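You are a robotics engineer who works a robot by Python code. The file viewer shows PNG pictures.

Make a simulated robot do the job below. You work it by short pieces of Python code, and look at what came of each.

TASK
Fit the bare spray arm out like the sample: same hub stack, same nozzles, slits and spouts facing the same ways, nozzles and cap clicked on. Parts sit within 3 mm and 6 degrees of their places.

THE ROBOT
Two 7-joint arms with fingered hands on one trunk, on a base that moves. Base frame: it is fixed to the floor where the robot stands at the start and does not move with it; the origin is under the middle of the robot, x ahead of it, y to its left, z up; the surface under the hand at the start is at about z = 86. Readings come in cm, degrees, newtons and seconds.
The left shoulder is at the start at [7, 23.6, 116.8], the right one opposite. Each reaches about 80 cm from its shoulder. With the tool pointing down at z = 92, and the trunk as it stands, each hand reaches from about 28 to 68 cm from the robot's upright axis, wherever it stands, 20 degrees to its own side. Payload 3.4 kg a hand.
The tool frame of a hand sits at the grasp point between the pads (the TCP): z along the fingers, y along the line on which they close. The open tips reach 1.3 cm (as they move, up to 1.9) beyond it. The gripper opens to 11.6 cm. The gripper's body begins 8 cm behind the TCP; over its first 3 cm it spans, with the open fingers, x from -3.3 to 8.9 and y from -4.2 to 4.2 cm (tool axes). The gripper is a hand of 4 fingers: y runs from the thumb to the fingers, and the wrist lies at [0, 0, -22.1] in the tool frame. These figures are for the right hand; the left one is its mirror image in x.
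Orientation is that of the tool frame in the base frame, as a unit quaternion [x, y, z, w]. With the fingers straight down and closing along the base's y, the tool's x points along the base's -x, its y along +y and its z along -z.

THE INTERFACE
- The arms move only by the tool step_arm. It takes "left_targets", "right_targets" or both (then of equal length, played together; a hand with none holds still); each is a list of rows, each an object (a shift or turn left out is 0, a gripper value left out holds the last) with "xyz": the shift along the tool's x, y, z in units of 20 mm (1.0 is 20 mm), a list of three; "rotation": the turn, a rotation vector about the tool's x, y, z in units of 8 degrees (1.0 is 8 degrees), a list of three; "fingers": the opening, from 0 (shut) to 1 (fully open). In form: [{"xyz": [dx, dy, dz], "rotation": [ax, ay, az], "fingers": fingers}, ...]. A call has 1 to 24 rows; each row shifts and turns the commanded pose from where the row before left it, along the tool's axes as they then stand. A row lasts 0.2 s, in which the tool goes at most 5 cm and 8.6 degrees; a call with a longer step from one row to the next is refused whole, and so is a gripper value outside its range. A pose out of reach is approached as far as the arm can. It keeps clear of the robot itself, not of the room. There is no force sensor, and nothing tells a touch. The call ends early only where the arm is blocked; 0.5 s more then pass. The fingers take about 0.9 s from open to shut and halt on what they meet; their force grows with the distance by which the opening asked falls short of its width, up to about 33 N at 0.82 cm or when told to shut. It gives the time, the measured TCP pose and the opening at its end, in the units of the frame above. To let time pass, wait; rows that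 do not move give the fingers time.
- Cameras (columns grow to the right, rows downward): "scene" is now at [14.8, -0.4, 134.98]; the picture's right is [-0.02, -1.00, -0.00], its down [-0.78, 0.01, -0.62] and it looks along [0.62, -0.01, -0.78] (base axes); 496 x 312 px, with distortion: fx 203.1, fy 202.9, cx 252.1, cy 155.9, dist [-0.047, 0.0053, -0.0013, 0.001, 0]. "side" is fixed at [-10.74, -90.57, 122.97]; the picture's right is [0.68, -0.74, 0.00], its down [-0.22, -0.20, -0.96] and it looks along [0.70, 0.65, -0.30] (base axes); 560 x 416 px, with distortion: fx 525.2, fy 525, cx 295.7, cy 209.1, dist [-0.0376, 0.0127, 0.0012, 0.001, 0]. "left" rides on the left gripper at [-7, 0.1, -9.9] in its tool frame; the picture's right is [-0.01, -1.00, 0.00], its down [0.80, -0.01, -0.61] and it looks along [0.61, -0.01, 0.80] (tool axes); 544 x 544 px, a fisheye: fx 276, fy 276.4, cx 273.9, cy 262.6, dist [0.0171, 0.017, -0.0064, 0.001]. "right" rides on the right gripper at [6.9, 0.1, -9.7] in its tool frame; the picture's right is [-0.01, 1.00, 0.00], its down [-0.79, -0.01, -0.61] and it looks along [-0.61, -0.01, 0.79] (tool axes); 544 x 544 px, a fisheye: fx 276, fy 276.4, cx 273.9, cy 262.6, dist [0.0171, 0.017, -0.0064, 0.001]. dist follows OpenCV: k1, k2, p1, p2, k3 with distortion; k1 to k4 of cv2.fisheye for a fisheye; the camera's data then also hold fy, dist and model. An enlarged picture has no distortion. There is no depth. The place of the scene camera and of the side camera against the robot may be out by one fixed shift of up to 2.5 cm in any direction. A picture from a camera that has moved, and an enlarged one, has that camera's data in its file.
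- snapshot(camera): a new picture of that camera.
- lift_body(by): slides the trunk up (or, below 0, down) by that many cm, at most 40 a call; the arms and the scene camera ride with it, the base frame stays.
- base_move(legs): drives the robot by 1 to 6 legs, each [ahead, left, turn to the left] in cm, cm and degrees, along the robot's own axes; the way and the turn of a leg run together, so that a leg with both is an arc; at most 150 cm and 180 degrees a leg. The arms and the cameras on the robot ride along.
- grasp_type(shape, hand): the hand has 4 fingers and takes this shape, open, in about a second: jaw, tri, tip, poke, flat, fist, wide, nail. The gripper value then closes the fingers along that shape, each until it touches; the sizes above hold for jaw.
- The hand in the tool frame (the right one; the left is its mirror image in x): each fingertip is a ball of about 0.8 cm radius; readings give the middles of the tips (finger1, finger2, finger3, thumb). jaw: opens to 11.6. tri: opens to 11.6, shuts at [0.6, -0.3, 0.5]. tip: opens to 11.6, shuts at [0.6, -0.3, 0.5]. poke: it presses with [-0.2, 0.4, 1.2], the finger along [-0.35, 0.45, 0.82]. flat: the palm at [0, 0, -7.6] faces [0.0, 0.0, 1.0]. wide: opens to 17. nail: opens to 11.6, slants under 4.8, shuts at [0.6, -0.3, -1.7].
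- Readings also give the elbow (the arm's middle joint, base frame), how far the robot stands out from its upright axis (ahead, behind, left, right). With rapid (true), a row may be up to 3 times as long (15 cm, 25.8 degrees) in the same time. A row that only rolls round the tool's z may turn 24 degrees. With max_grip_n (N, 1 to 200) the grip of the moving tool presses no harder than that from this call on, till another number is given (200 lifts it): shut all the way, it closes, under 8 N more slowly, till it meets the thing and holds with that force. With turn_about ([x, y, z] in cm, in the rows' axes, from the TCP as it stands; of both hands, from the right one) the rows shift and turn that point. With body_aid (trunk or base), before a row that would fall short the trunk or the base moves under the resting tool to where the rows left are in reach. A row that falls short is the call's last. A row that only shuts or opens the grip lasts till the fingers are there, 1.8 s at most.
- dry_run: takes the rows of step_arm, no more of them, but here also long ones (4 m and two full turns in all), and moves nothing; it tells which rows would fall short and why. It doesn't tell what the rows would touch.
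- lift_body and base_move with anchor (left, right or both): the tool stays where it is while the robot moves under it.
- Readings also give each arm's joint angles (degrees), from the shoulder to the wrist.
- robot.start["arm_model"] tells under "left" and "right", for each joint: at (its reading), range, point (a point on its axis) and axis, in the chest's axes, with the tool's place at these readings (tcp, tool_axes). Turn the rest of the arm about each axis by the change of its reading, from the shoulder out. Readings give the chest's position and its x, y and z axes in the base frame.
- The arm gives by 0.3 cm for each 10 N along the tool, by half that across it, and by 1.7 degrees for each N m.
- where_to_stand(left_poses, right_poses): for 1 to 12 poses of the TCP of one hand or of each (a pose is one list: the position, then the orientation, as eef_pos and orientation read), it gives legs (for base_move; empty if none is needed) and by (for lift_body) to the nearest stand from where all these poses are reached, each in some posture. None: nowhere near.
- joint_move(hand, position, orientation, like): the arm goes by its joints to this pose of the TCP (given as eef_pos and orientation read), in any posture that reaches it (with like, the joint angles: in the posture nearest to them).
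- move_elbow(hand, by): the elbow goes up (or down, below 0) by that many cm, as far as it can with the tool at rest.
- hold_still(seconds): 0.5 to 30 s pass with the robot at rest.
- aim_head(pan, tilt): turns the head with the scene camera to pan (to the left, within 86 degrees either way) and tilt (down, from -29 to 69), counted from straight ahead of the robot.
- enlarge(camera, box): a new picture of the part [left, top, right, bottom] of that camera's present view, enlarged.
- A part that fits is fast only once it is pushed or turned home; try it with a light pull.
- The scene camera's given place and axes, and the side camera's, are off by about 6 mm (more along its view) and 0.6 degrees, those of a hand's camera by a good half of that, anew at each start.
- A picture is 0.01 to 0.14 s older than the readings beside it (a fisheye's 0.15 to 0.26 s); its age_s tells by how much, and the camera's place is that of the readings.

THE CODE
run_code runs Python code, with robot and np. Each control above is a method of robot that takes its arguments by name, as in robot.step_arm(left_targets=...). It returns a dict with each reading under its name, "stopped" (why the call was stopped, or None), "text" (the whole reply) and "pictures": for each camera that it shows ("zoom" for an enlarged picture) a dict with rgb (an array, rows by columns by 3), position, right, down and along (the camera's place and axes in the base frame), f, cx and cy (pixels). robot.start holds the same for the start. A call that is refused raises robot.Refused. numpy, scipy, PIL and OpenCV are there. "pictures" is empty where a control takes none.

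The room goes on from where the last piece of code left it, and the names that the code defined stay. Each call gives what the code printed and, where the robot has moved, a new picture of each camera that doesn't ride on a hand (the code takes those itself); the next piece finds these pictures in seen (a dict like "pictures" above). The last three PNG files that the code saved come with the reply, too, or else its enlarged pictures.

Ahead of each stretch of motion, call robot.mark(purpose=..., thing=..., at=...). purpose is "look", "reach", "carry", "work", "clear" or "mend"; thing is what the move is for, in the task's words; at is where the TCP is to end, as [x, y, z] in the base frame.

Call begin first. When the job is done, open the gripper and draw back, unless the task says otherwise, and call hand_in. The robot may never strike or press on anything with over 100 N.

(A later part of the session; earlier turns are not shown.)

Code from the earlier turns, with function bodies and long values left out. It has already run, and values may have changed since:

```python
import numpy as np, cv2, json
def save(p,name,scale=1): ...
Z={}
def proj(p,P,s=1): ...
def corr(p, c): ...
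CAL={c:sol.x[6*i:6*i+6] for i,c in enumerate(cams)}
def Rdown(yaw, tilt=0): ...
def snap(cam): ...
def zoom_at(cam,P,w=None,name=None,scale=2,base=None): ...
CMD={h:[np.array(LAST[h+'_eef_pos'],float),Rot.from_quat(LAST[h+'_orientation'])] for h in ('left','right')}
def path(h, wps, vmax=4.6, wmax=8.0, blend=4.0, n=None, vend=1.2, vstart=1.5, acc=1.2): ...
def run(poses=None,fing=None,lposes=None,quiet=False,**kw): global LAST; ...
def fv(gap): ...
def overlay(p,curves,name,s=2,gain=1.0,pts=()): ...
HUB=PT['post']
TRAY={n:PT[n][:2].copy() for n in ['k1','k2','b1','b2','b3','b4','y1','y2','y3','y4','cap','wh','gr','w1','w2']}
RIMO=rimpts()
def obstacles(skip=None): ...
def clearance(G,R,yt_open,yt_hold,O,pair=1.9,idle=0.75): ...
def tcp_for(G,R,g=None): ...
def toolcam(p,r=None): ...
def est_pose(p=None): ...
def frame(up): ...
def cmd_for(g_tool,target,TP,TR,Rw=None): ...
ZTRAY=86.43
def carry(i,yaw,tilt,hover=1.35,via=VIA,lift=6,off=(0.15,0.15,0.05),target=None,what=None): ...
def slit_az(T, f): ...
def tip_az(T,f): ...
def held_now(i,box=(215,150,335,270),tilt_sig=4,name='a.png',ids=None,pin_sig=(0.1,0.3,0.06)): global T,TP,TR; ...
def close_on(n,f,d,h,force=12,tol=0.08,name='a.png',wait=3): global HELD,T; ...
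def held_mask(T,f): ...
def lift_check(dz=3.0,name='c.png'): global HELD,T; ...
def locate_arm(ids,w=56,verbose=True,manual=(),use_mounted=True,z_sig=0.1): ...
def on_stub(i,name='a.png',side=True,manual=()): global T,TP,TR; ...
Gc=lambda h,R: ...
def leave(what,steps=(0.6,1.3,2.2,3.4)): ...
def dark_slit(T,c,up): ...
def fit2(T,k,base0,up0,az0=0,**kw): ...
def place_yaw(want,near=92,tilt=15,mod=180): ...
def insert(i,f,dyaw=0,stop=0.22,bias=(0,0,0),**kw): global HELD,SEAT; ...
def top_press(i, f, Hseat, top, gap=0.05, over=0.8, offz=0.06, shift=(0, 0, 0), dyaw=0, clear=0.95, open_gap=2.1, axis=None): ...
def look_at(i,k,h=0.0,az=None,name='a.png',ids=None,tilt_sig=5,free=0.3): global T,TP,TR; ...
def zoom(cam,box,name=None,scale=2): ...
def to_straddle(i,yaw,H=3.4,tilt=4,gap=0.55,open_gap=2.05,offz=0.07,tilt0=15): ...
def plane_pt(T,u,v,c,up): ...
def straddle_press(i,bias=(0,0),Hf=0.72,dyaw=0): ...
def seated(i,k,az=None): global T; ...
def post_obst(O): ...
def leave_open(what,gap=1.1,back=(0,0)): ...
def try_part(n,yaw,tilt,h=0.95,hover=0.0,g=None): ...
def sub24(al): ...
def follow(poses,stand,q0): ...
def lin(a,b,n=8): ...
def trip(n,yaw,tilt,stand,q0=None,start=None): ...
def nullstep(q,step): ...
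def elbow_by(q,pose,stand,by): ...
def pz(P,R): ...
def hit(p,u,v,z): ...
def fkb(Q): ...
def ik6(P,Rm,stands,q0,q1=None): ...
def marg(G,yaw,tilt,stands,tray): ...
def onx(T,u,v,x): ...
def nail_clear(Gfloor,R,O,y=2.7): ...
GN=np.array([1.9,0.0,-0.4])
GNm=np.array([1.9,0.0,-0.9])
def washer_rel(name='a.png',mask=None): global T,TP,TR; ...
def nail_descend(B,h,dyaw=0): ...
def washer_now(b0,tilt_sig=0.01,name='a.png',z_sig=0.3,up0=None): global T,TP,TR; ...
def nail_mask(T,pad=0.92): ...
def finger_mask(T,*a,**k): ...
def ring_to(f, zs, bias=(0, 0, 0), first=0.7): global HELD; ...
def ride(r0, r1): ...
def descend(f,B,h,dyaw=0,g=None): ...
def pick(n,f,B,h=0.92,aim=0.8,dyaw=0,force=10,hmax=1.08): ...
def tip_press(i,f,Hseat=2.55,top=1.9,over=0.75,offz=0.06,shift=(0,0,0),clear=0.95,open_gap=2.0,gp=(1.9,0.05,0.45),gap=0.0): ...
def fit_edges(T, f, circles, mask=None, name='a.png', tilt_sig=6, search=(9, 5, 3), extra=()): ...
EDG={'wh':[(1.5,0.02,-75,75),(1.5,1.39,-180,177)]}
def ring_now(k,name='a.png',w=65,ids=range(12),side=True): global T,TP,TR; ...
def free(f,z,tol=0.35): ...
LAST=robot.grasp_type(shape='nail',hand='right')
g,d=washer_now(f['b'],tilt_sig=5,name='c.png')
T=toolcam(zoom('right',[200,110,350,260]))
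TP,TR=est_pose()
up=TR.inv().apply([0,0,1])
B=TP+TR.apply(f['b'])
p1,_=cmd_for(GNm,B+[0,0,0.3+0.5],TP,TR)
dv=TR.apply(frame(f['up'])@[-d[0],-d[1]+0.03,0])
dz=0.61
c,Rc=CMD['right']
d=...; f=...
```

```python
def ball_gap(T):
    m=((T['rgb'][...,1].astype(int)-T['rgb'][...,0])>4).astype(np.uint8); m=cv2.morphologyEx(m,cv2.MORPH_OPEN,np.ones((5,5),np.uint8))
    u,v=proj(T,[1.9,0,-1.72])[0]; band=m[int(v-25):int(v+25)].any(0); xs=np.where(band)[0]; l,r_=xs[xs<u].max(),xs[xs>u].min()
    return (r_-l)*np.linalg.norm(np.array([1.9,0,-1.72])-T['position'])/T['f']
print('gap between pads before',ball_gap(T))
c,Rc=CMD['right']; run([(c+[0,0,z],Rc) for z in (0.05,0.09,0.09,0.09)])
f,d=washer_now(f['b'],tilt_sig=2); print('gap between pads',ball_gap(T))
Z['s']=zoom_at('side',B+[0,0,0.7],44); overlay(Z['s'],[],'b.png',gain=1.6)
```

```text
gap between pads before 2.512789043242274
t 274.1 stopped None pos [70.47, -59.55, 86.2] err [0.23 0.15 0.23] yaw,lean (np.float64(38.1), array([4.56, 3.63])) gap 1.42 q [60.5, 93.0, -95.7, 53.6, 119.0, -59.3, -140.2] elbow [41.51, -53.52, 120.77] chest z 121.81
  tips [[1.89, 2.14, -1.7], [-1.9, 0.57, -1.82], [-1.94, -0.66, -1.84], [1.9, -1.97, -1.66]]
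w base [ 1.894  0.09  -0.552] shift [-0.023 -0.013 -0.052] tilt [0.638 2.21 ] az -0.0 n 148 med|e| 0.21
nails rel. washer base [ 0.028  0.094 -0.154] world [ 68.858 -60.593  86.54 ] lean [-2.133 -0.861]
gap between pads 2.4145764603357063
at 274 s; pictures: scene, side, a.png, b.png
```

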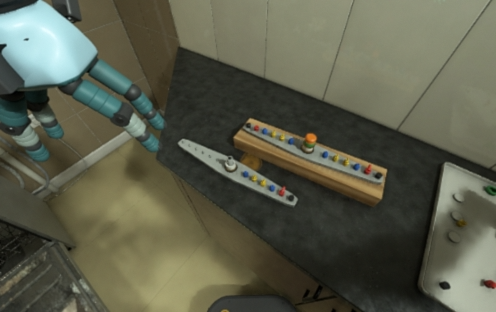

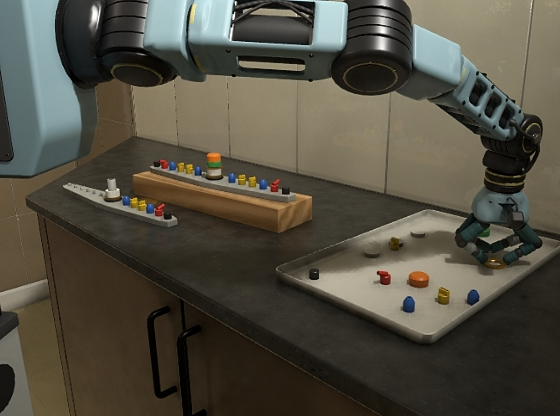

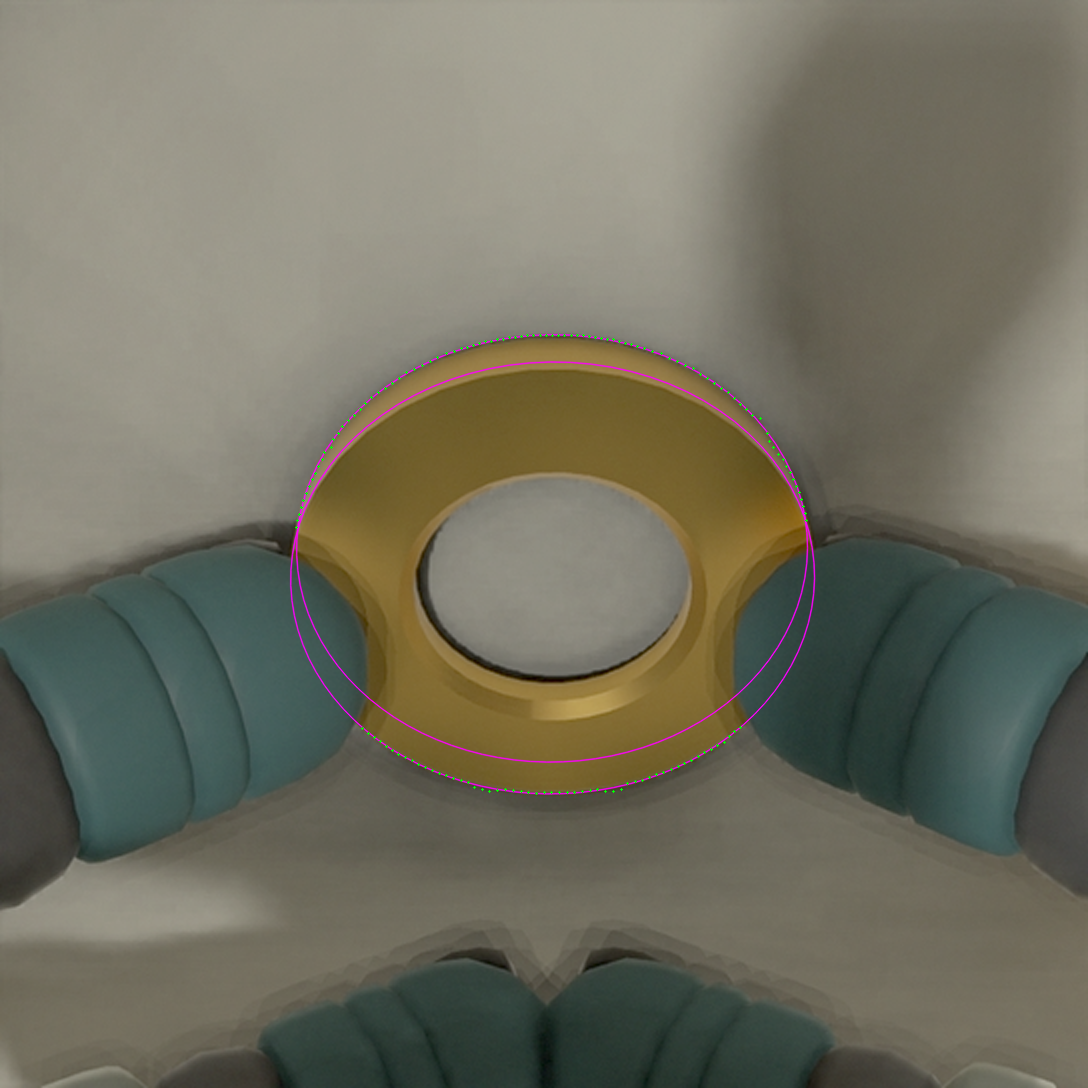

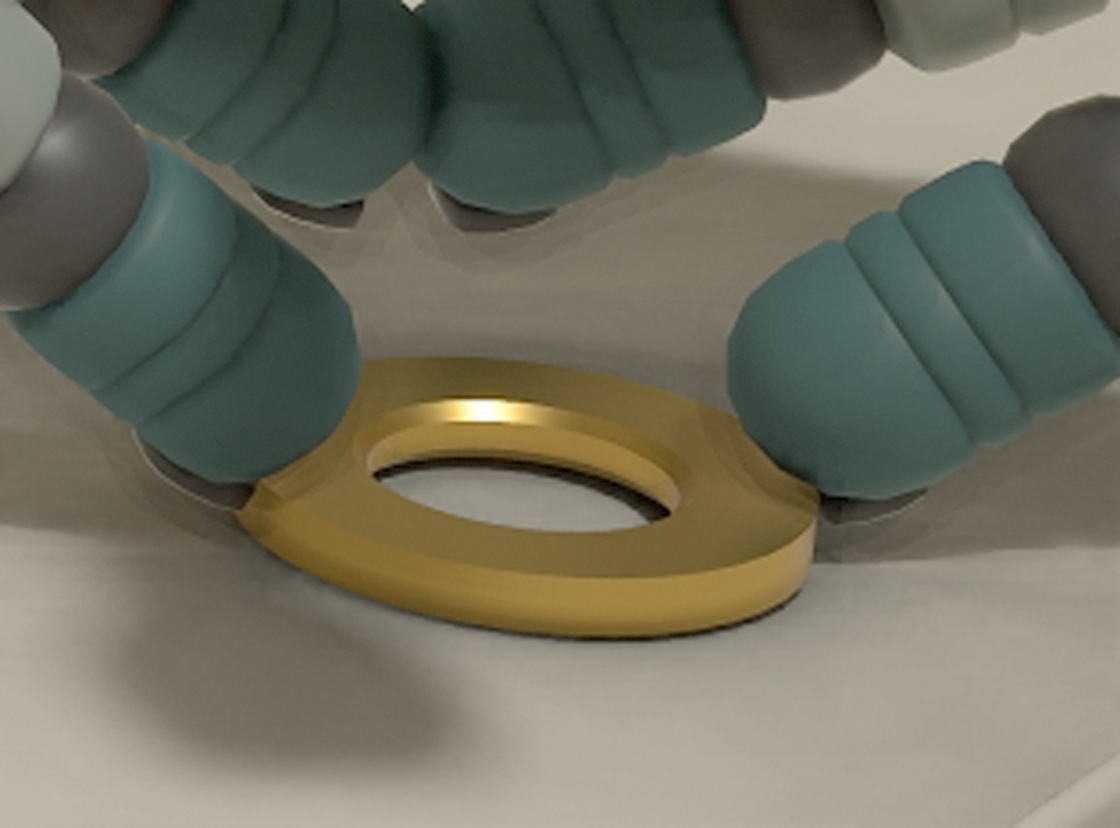

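```python
c,Rc=CMD['right']
robot.mark(purpose='carry',thing='brass washer',at=[float(x) for x in c+[0,0,3]])
run([(c+[0,0,z],Rc) for z in (0.15,0.6,1.4,2.2,2.9)])
EDG['w']=[(1.8,0.01,-70,70),(1.8,0.4,-180,177)]
g,d=washer_now(f['b'],tilt_sig=5,name=None); g=fit_edges(T,g,EDG['w'],mask=nail_mask(T),name='c.png',search=(5,3,3)); print('lean',np.degrees(TR.apply(g['up'])[:2]))
if g['err']<0.5 and np.linalg.norm(g['b']-f['b'])<0.2 and np.abs(np.degrees(TR.apply(g['up'])[:2])).max()<4 and LAST['right_fingertips'][0][1]>1.7:
    HELD=dict(g,n='w1',h=0.2)
    if carry(None,25,6,hover=0.8,lift=3.5,via=([55,-22,98],),off=(0.08,0.2,0.0),target=HUB,what='brass washer onto the hub post'):
        f=ring_now('w')
```

```text
t 275.6 stopped None pos [70.31, -59.47, 89.11] err [0.07 0.23 0.24] yaw,lean (np.float64(38.1), array([4.56, 3.63])) gap 1.42 q [62.3, 96.4, -91.5, 57.1, 114.0, -63.6, -137.7] elbow [40.38, -54.47, 121.43] chest z 121.81
  tips [[1.89, 2.14, -1.7], [-1.9, 0.57, -1.82], [-1.94, -0.66, -1.84], [1.9, -1.97, -1.66]]
w base [ 1.911  0.086 -0.595] shift [0.022 0.003 0.041] tilt [0.664 1.265] az -0.0 n 149 med|e| 0.12
nails rel. washer base [ 0.013  0.09  -0.196] world [ 68.735 -60.588  89.467] lean [-1.405 -0.256]
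edges: base [ 1.912  0.087 -0.6  ] change [ 0.001 -0.001  0.004 -0.04  -0.566] n [(46, 0.1), (81, -0.1)] err 0.09
lean [-0.935  0.06 ]
t 281.5 stopped None pos [45.75, 18.21, 92.95] err [-0.06  0.37  0.25] yaw,lean (np.float64(25.21), array([5.31, 2.48])) gap 0.02 q [75.6, -1.5, -81.0, 60.9, 67.1, -88.9, -18.6] elbow [44.07, -13.79, 115.37] chest z 121.75
  tips [[1.96, 0.69, -1.78], [-1.87, 0.54, -1.64], [-1.95, -0.55, -1.58], [1.98, -0.59, -1.77]]
no slit seen
marks [(0, 0.87, 0.3), (1, 0.92, 0.29), (2, 0.93, 0.29), (3, 0.94, 0.29), (4, 0.95, 0.26), (5, 0.93, 0.24), (6, 'b', 0.4), (7, 'y', 0.32)] used [(0, 0.002), (1, 0.003), (2, 0.005), (3, 0.001), (4, 0.002), (5, 0.004), (6, 0.006), (7, 0.007)] dpose [ 0.044  0.118 -0.109  0.167  0.04   0.162]
w base [ 2.063  0.098 -0.739] shift [ 0.163 -0.009  0.126] tilt [-0.199 -3.928] az 0.0 n 101 med|e| 0.82
base - post top [-0.239  0.138  1.043] lean [2.638 1.897] TP-CMD [-0.004  0.394  0.118]
at 281 s; pictures: scene, side, c.png, a.png, b.png
```

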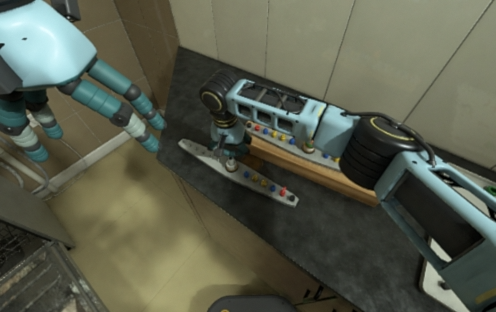

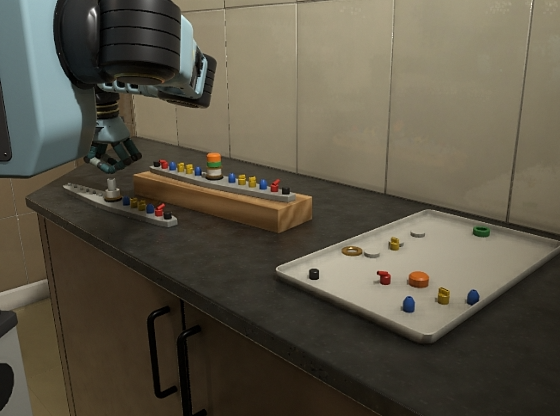

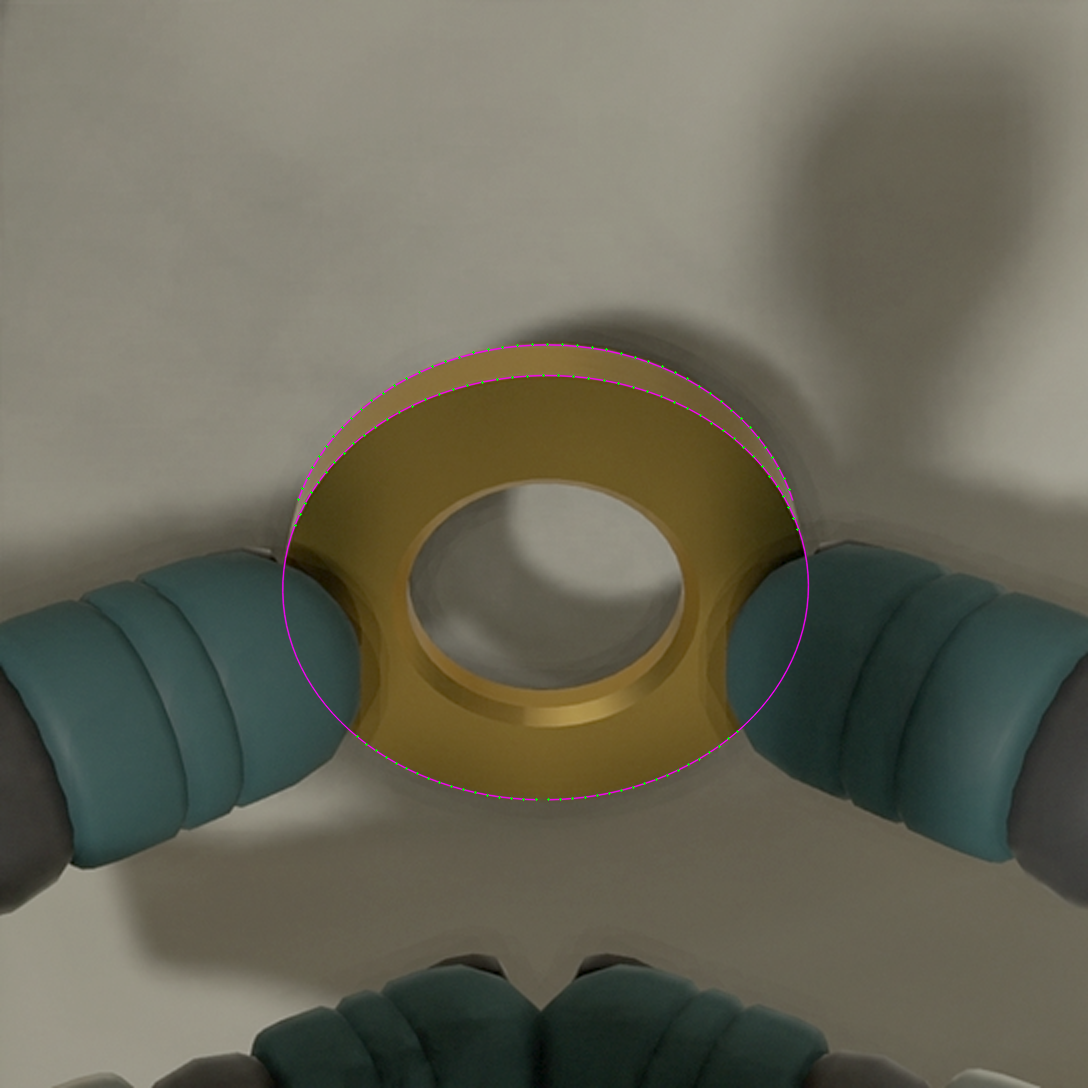

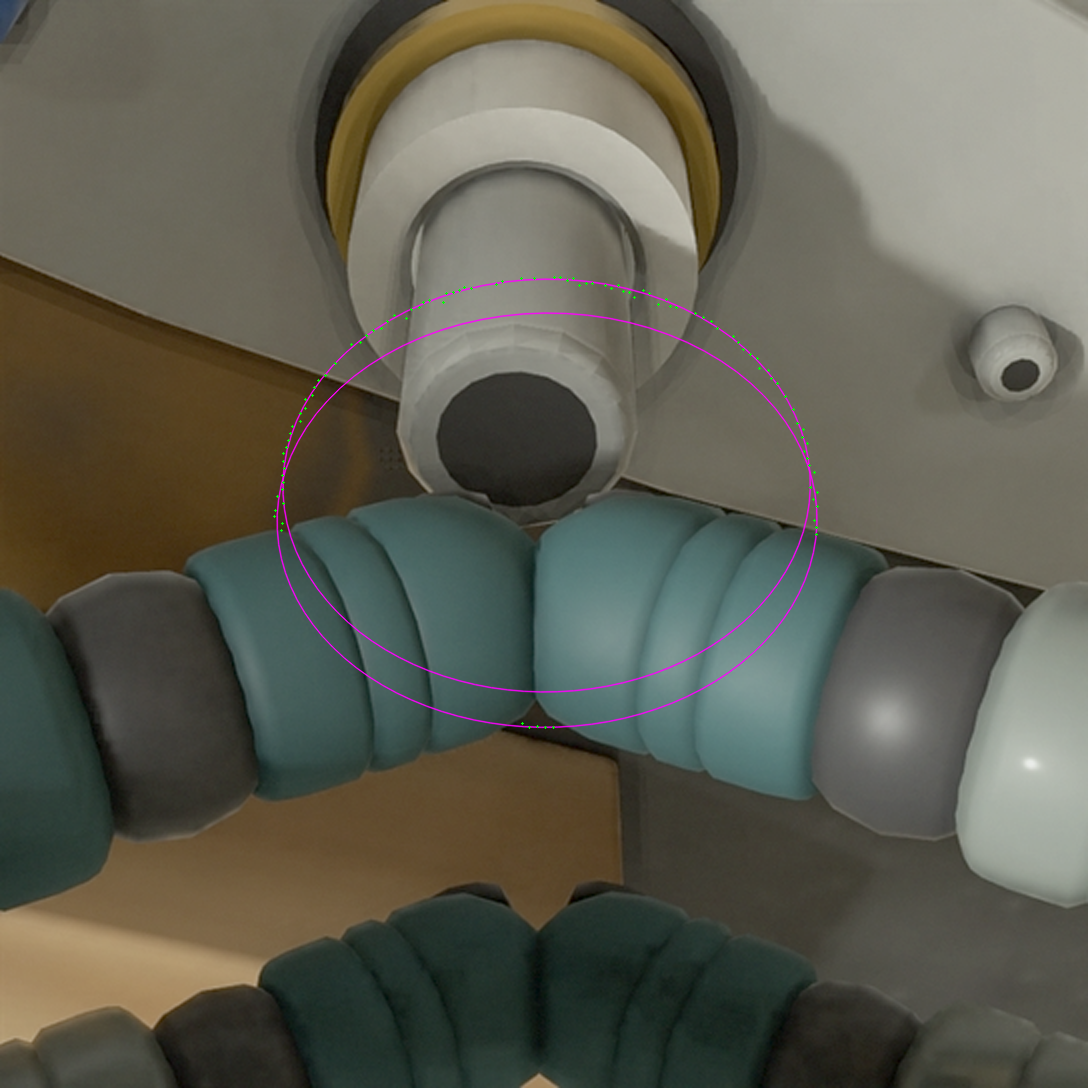

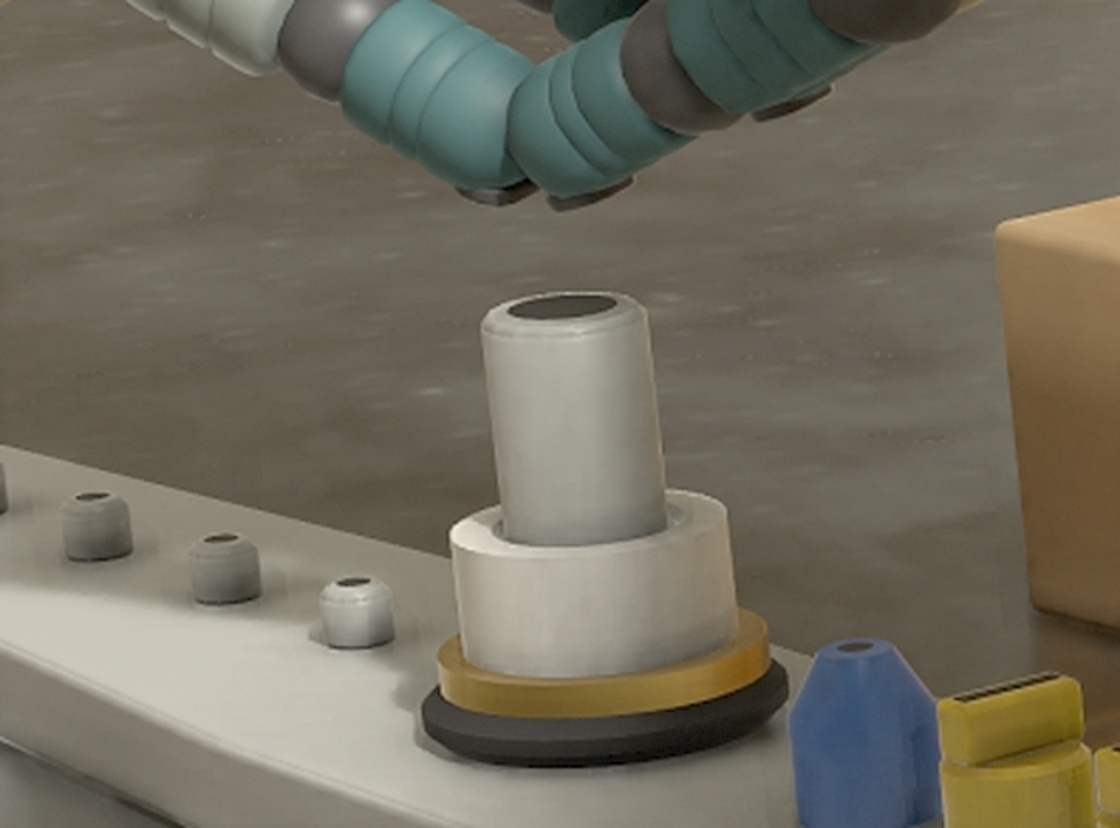

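```python
import inspect
ps=snap('side'); pc=snap('scene')
save(ps,'c.png',2)
z1=zoom_at('side',np.array([57,-42,87]),90,'a.png',2)
z2=zoom_at('scene',np.array([57,-44,87]),82,'b.png',2)
print(pc['position'],pc['along'])
print(LAST.keys())
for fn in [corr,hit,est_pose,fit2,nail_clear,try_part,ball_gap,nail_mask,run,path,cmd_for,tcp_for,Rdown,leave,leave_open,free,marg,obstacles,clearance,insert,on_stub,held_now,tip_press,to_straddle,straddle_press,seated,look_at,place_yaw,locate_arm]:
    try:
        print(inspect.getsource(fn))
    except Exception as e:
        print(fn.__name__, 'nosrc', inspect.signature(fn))
```

```text
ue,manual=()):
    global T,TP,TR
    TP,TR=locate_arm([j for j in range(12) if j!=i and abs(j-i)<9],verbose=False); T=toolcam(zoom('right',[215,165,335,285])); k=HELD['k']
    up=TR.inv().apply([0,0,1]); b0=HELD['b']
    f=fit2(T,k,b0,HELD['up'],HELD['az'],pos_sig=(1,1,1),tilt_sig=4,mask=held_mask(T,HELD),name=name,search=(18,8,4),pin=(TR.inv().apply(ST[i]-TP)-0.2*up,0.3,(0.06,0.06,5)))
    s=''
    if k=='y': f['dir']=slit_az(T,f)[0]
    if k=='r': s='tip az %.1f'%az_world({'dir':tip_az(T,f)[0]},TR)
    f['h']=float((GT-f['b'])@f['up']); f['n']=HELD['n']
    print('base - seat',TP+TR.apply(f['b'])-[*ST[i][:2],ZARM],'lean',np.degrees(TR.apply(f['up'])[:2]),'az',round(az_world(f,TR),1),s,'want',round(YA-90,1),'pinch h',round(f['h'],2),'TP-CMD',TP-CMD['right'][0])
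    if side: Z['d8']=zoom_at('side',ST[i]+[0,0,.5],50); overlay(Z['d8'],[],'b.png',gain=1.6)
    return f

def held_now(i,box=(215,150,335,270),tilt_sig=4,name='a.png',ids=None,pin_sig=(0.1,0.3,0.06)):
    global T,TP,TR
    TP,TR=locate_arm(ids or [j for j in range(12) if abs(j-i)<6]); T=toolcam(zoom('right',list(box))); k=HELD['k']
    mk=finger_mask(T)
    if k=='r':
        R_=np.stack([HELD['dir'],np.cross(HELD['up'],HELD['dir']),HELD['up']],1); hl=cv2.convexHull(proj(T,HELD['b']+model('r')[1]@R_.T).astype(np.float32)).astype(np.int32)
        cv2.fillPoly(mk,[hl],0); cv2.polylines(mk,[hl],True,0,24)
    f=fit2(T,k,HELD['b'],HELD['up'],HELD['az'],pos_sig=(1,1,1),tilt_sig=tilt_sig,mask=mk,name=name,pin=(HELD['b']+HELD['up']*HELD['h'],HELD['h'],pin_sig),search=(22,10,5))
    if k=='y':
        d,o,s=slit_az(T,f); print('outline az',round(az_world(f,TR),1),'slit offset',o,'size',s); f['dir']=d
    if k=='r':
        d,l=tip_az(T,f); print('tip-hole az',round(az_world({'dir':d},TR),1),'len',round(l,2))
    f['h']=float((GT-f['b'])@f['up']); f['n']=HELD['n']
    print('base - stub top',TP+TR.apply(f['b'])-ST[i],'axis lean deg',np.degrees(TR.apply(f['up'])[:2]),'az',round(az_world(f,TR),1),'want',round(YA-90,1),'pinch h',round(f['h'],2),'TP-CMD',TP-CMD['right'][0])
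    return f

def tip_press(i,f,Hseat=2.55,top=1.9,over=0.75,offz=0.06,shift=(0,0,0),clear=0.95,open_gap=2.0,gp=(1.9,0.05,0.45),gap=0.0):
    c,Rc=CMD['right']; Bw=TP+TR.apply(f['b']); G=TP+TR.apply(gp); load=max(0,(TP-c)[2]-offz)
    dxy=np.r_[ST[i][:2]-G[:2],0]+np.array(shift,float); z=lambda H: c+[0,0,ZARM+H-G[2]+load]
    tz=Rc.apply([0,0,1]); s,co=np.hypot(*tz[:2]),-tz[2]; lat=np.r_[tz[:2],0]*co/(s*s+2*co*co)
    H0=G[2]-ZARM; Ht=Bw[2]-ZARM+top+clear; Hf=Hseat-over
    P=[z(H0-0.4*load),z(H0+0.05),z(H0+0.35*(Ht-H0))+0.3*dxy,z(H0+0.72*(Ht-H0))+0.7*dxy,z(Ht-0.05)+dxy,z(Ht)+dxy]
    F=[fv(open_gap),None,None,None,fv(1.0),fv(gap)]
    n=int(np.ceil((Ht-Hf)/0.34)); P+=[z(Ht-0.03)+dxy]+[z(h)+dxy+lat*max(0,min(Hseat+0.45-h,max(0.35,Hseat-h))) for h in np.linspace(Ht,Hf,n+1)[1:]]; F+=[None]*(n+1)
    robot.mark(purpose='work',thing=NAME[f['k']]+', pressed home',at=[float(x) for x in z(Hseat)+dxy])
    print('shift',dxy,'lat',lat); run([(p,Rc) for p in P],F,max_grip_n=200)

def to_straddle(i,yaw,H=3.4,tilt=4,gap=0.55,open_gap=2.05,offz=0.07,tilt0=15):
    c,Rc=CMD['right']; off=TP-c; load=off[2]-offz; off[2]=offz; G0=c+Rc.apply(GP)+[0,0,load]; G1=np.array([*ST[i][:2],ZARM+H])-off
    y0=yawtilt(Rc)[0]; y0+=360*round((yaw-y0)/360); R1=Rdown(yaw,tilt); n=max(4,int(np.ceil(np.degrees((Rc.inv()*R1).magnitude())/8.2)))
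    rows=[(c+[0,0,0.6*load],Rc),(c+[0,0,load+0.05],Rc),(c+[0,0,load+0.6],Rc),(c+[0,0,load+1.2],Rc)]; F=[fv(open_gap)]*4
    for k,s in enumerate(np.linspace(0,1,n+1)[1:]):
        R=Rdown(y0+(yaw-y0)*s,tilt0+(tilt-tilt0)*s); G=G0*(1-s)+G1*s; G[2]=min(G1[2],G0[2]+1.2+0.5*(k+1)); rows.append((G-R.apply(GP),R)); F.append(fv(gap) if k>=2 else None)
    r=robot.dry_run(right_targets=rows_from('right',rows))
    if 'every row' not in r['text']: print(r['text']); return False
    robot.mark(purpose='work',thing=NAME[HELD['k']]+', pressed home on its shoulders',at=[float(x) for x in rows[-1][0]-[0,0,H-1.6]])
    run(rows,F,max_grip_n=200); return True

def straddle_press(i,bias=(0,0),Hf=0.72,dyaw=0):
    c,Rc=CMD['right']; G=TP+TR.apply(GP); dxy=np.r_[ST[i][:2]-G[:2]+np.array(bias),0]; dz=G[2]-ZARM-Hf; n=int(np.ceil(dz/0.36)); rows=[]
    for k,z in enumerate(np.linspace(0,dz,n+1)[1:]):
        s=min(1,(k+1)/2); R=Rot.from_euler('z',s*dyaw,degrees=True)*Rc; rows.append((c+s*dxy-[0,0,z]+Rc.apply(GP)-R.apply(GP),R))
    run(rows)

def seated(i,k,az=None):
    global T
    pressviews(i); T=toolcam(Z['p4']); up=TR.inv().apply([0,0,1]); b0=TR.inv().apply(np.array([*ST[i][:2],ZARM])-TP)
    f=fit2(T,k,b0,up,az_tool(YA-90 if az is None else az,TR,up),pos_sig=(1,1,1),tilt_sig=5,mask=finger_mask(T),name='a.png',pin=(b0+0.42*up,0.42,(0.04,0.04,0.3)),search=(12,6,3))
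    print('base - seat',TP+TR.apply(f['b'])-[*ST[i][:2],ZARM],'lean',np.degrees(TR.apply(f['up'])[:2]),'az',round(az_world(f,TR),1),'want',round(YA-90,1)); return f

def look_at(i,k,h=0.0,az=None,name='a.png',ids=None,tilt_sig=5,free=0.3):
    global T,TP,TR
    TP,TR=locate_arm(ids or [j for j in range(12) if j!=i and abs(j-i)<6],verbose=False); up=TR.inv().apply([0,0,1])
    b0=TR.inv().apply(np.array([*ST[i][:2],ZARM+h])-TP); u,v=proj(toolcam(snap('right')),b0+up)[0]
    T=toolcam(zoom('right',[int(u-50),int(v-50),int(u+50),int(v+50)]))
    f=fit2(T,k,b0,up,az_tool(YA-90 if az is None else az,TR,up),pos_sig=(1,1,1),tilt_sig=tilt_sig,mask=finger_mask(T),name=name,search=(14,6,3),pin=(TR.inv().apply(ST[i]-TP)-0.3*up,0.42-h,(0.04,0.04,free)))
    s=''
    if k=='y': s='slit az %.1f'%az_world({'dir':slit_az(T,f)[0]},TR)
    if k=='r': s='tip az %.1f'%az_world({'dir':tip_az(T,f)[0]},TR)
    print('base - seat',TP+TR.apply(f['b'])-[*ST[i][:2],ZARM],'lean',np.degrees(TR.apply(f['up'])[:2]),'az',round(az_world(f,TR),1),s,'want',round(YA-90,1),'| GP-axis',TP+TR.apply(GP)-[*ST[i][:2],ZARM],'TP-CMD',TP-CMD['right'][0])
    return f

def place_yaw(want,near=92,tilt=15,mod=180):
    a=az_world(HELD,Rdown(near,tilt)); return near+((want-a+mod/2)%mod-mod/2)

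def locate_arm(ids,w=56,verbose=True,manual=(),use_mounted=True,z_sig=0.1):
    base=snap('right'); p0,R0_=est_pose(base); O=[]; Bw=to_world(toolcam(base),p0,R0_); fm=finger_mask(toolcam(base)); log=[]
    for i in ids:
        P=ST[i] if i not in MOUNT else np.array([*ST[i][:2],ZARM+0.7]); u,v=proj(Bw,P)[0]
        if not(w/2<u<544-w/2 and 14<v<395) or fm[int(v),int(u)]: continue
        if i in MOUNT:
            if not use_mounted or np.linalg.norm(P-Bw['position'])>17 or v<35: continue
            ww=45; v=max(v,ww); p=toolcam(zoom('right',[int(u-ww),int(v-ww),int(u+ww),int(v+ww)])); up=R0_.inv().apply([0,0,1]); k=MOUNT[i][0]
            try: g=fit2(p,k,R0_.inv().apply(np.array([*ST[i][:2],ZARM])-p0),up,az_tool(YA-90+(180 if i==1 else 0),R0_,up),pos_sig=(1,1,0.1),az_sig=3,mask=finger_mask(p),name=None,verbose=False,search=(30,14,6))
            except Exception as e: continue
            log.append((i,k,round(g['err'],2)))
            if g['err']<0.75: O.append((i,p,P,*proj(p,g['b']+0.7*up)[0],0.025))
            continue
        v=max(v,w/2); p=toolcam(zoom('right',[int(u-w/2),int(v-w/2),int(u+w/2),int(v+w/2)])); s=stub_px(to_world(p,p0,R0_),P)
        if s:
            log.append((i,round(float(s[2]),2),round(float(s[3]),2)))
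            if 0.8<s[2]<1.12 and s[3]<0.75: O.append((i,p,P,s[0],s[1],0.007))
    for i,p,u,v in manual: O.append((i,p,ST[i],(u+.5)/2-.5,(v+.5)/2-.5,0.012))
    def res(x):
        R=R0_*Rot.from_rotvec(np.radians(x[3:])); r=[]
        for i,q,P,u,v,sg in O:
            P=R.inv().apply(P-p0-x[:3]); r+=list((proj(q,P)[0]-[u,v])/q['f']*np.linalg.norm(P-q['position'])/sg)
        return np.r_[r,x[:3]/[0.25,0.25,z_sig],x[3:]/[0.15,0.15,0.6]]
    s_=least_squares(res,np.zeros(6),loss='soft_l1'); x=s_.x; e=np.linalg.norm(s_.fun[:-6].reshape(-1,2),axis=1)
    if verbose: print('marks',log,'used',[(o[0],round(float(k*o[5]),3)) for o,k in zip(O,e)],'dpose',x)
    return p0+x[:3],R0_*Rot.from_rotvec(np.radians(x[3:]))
at 281 s; pictures: c.png, a.png, b.png
```

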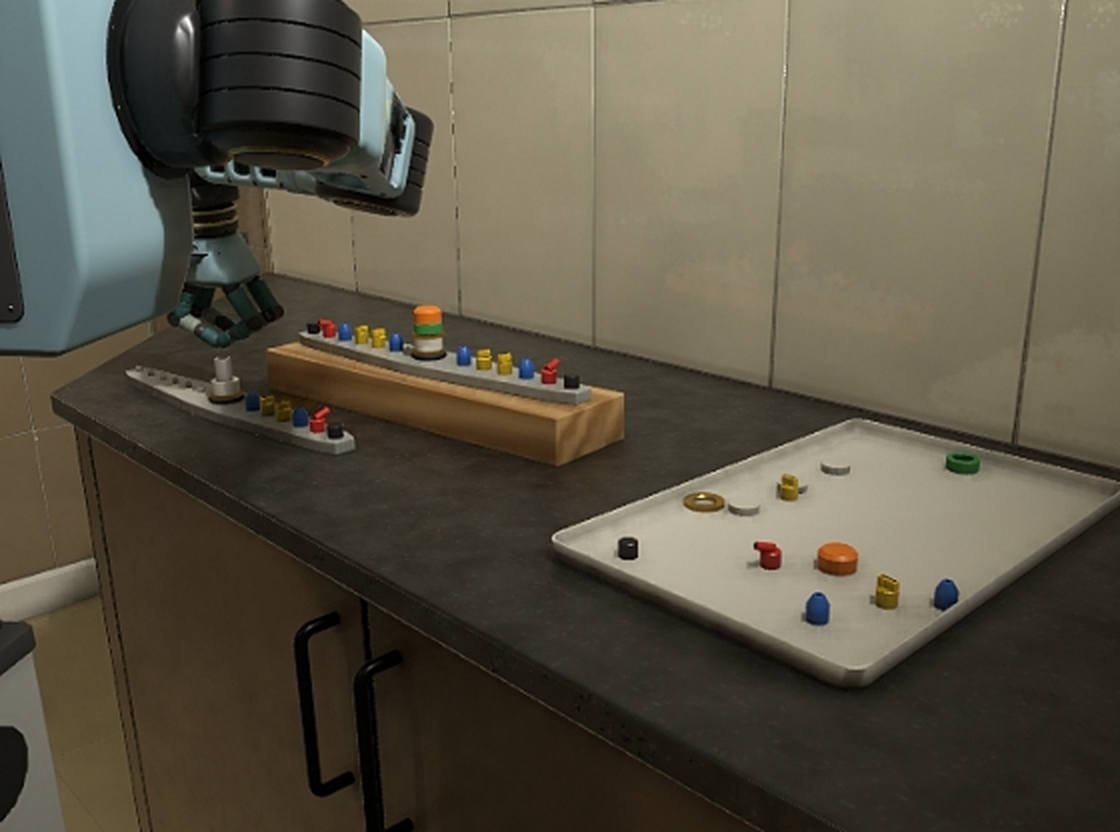

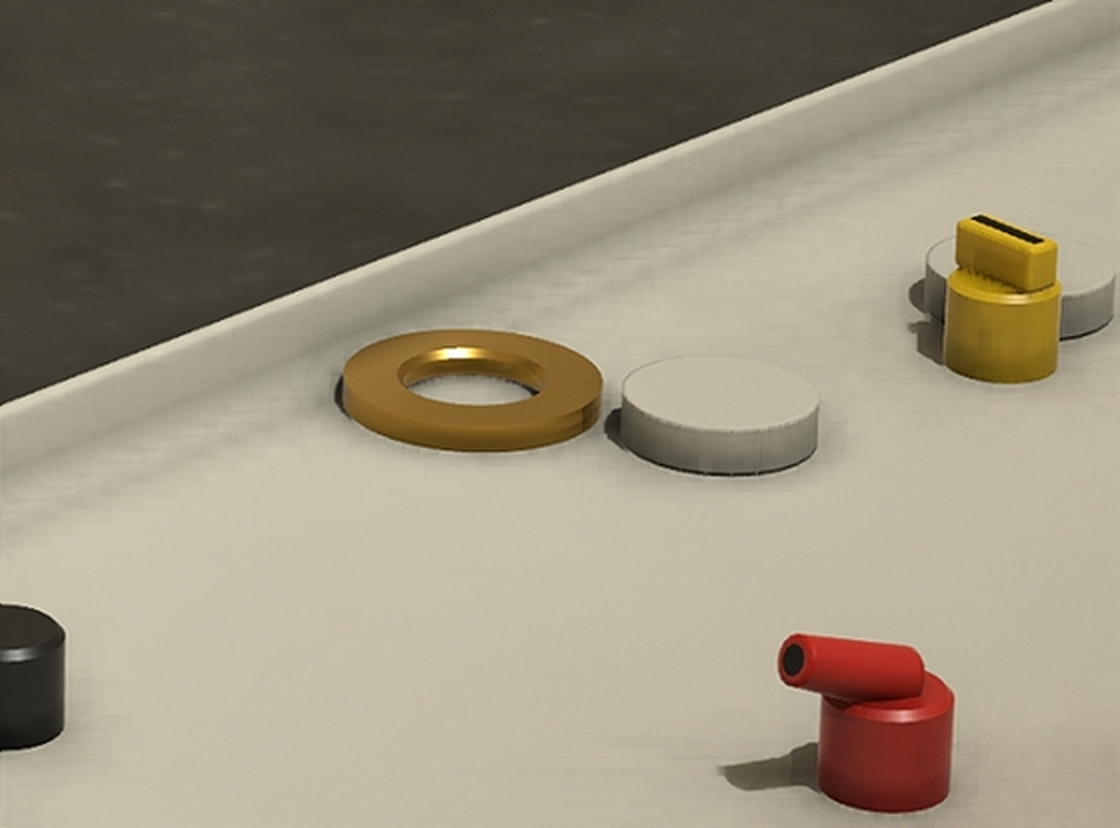

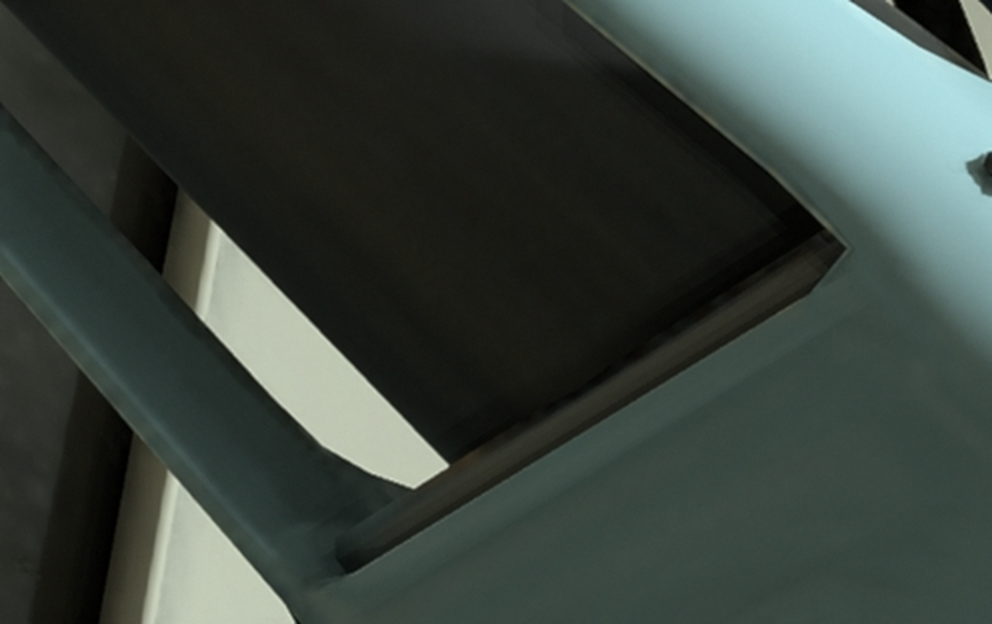

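```python
q=corr(z1,CAL['side'])
wp=hit(q,473,378,ZTRAY+0.4); pp=hit(q,720,392,87.15); print(wp,pp)
w1=wp[:2]+np.array([59.02,-42.88])-pp[:2]; print('w1',w1)
for u,v in [(0,408),(300,285),(600,168),(1000,20)]: print('rim',hit(q,u,v,88)[:2]+np.array([59.02,-42.88])-pp[:2])
print([ (o[1].round(2),o[2],o[4]) for o in RIMO if abs(o[1][0]-56)<3 and o[1][1]>-45])
print('k1',hit(q,2,620,ZTRAY+1.35), 'r1',hit(q,886,785,ZTRAY),'y2',hit(q,1002,365,ZTRAY))
TRAY['w1']=w1
O=obstacles('w1')
for tilt in (0,6,12,18):
    print(tilt,[(yaw,nail_clear([*w1,ZTRAY],Rdown(yaw,tilt),O)) for yaw in range(-90,181,15)])
```

```text
[ 57.561 -40.06   86.83 ] [ 58.795 -43.332  87.15 ]
w1 [ 57.786 -39.608]
rim [ 50.333 -37.384]
rim [ 56.573 -37.478]
rim [ 63.256 -37.734]
rim [ 72.934 -38.333]
[(array([ 58.93, -37.65]), 0.25, 88.0), (array([ 58.68, -37.63]), 0.25, 88.0), (array([ 58.43, -37.62]), 0.25, 88.0), (array([ 58.18, -37.61]), 0.25, 88.0), (array([ 57.93, -37.59]), 0.25, 88.0), (array([ 57.68, -37.58]), 0.25, 88.0), (array([ 57.43, -37.56]), 0.25, 88.0), (array([ 57.18, -37.55]), 0.25, 88.0), (array([ 56.94, -37.53]), 0.25, 88.0), (array([ 56.69, -37.52]), 0.25, 88.0), (array([ 56.44, -37.51]), 0.25, 88.0), (array([ 56.19, -37.49]), 0.25, 88.0), (array([ 55.94, -37.48]), 0.25, 88.0), (array([ 55.69, -37.46]), 0.25, 88.0), (array([ 55.44, -37.45]), 0.25, 88.0), (array([ 55.19, -37.43]), 0.25, 88.0), (array([ 54.94, -37.42]), 0.25, 88.0), (array([ 54.69, -37.4 ]), 0.25, 88.0), (array([ 54.44, -37.39]), 0.25, 88.0), (array([ 54.19, -37.38]), 0.25, 88.0), (array([ 53.94, -37.36]), 0.25, 88.0), (array([ 53.69, -37.35]), 0.25, 88.0), (array([ 53.44, -37.33]), 0.25, 88.0), (array([ 53.19, -37.32]), 0.25, 88.0)]
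k1 [ 45.321 -42.048  87.78 ] r1 [ 51.193 -51.153  86.43 ] y2 [ 63.815 -44.657  86.43 ]
0 [(-90, (-0.45, 'ped')), (-75, (-0.05, 'rim')), (-60, (-0.78, 'rim')), (-45, (-1.01, 'rim')), (-30, (-0.63, 'rim')), (-15, (-0.9, 'rim')), (0, (-0.52, 'ped')), (15, (-0.76, 'ped')), (30, (-0.79, 'rim')), (45, (-0.99, 'rim')), (60, (-0.93, 'rim')), (75, (0.01, 'rim')), (90, (0.55, 'rim')), (105, (-0.46, 'rim')), (120, (-0.78, 'rim')), (135, (-1.01, 'rim')), (150, (-0.63, 'rim')), (165, (-0.41, 'rim')), (180, (-0.57, 'rim'))]
6 [(-90, (-0.11, 'ped')), (-75, (-0.21, 'rim')), (-60, (-0.79, 'rim')), (-45, (-0.94, 'rim')), (-30, (-0.58, 'rim')), (-15, (-0.86, 'rim')), (0, (-0.51, 'ped')), (15, (-0.72, 'ped')), (30, (-0.83, 'rim')), (45, (-0.86, 'rim')), (60, (-0.96, 'rim')), (75, (-0.07, 'rim')), (90, (0.42, 'rim')), (105, (-0.51, 'rim')), (120, (-0.66, 'rim')), (135, (-0.91, 'rim')), (150, (-0.69, 'rim')), (165, (-0.42, 'rim')), (180, (-0.56, 'rim'))]
12 [(-90, (0.24, 'ped')), (-75, (-0.38, 'rim')), (-60, (-0.86, 'rim')), (-45, (-0.86, 'rim')), (-30, (-0.55, 'rim')), (-15, (-0.58, 'rim')), (0, (-0.47, 'ped')), (15, (-0.69, 'ped')), (30, (-0.89, 'rim')), (45, (-0.82, 'rim')), (60, (-0.58, 'rim')), (75, (-0.13, 'rim')), (90, (0.32, 'rim')), (105, (-0.49, 'rim')), (120, (-0.51, 'rim')), (135, (-0.93, 'rim')), (150, (-0.71, 'rim')), (165, (-0.45, 'rim')), (180, (-0.54, 'ped'))]
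18 [(-90, (0.23, 'rim')), (-75, (-0.51, 'rim')), (-60, (-0.98, 'rim')), (-45, (-0.83, 'rim')), (-30, (-0.49, 'rim')), (-15, (-0.34, 'rim')), (0, (-0.43, 'ped')), (15, (-0.67, 'ped')), (30, (-0.96, 'rim')), (45, (-0.81, 'rim')), (60, (-0.22, 'rim')), (75, (-0.08, 'rim')), (90, (0.26, 'rim')), (105, (-0.22, 'rim')), (120, (-0.39, 'rim')), (135, (-0.97, 'rim')), (150, (-0.78, 'rim')), (165, (-0.47, 'rim')), (180, (-0.57, 'ped'))]
at 281 s; pictures: none, as the robot has not moved
```

```python
print(list(Z.keys()))
p=zoom('right',[215,165,335,285]); overlay(p,[],'a.png',gain=1.8)
z3=zoom_at('side',np.array([44.5,17.5,94]),60); overlay(z3,[],'b.png',gain=1.8)
print(LAST['right_fingertips'], LAST['text'])
for yaw in (80,86,90,-90,-94):
    print(yaw,try_part('w1',yaw,6,h=0.0,g=GN))
```

```text
['s1', 's2', 's3', 'd1', 'd2', 'd3', 't1', 't2', 't3', 'r1', 'l1', 'l2', 'sa', 'st', 'sa1', 'sa2', 'st1', 'st2', 'df', 'sf', 'rb', 'r2', 'r3', 's4', 's5', 's6', 'r4', 'r5', 'd4', 'r6', 'd5', 'h1', 'r7', 'h2', 'r8', 'd6', 'p1', 'p2', 'd7', 'p3', 'p4', 'd8', 'd9', 'r_before', 'yb', 'ya', 's']
[[1.96, 0.69, -1.78], [-1.87, 0.54, -1.64], [-1.95, -0.55, -1.58], [1.98, -0.59, -1.77]] time_s: 281.5
left_eef_pos: [20.93, 15.95, 122.0]
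left_orientation: [-0.347, 0.938, 0.0, 0.001]
left_finger_gap: 11.57
left_shape: jaw
left_fingertips: [[-1.87, 6.59, 0.57], [1.85, 6.56, 0.53], [1.88, -6.65, 0.42], [-1.92, -6.55, 0.53]]
left_joint angles: [125.8, 53.8, -82.5, 120.6, -51.6, 108.6, -10.1]
left_elbow: [-2.71, 31.85, 132.7]
right_eef_pos: [45.75, 18.21, 92.95]
right_orientation: [-0.218, 0.975, 0.011, 0.05]
right_finger_gap: 0.02
right_shape: nail
right_fingertips: [[1.96, 0.69, -1.78], [-1.87, 0.54, -1.64], [-1.95, -0.55, -1.58], [1.98, -0.59, -1.77]]
right_joint angles: [75.6, -1.5, -81.0, 60.9, 67.1, -88.9, -18.6]
right_elbow: [44.07, -13.79, 115.37]
right joints allow a turn about the tool's z of: [200.0, -150.0]
trunk travel left (down, up): [-72.5, 21.5]
robot x, y, heading: [5.2, -16.42, 35.5]
stands out: [56.7, 26.3, 50.5, 28.9]
chest position: [5.53, -16.44, 121.75]
chest axes: [[0.8138, 0.5811, -0.0028], [-0.5811, 0.8138, -0.0011], [0.0016, 0.0025, 1.0]]
head pan, tilt: [-0.9, 51.3]
80 ok
86 ok
90 ok
-90 ok
-94 ok
at 281 s; pictures: scene, side, a.png, b.png
```

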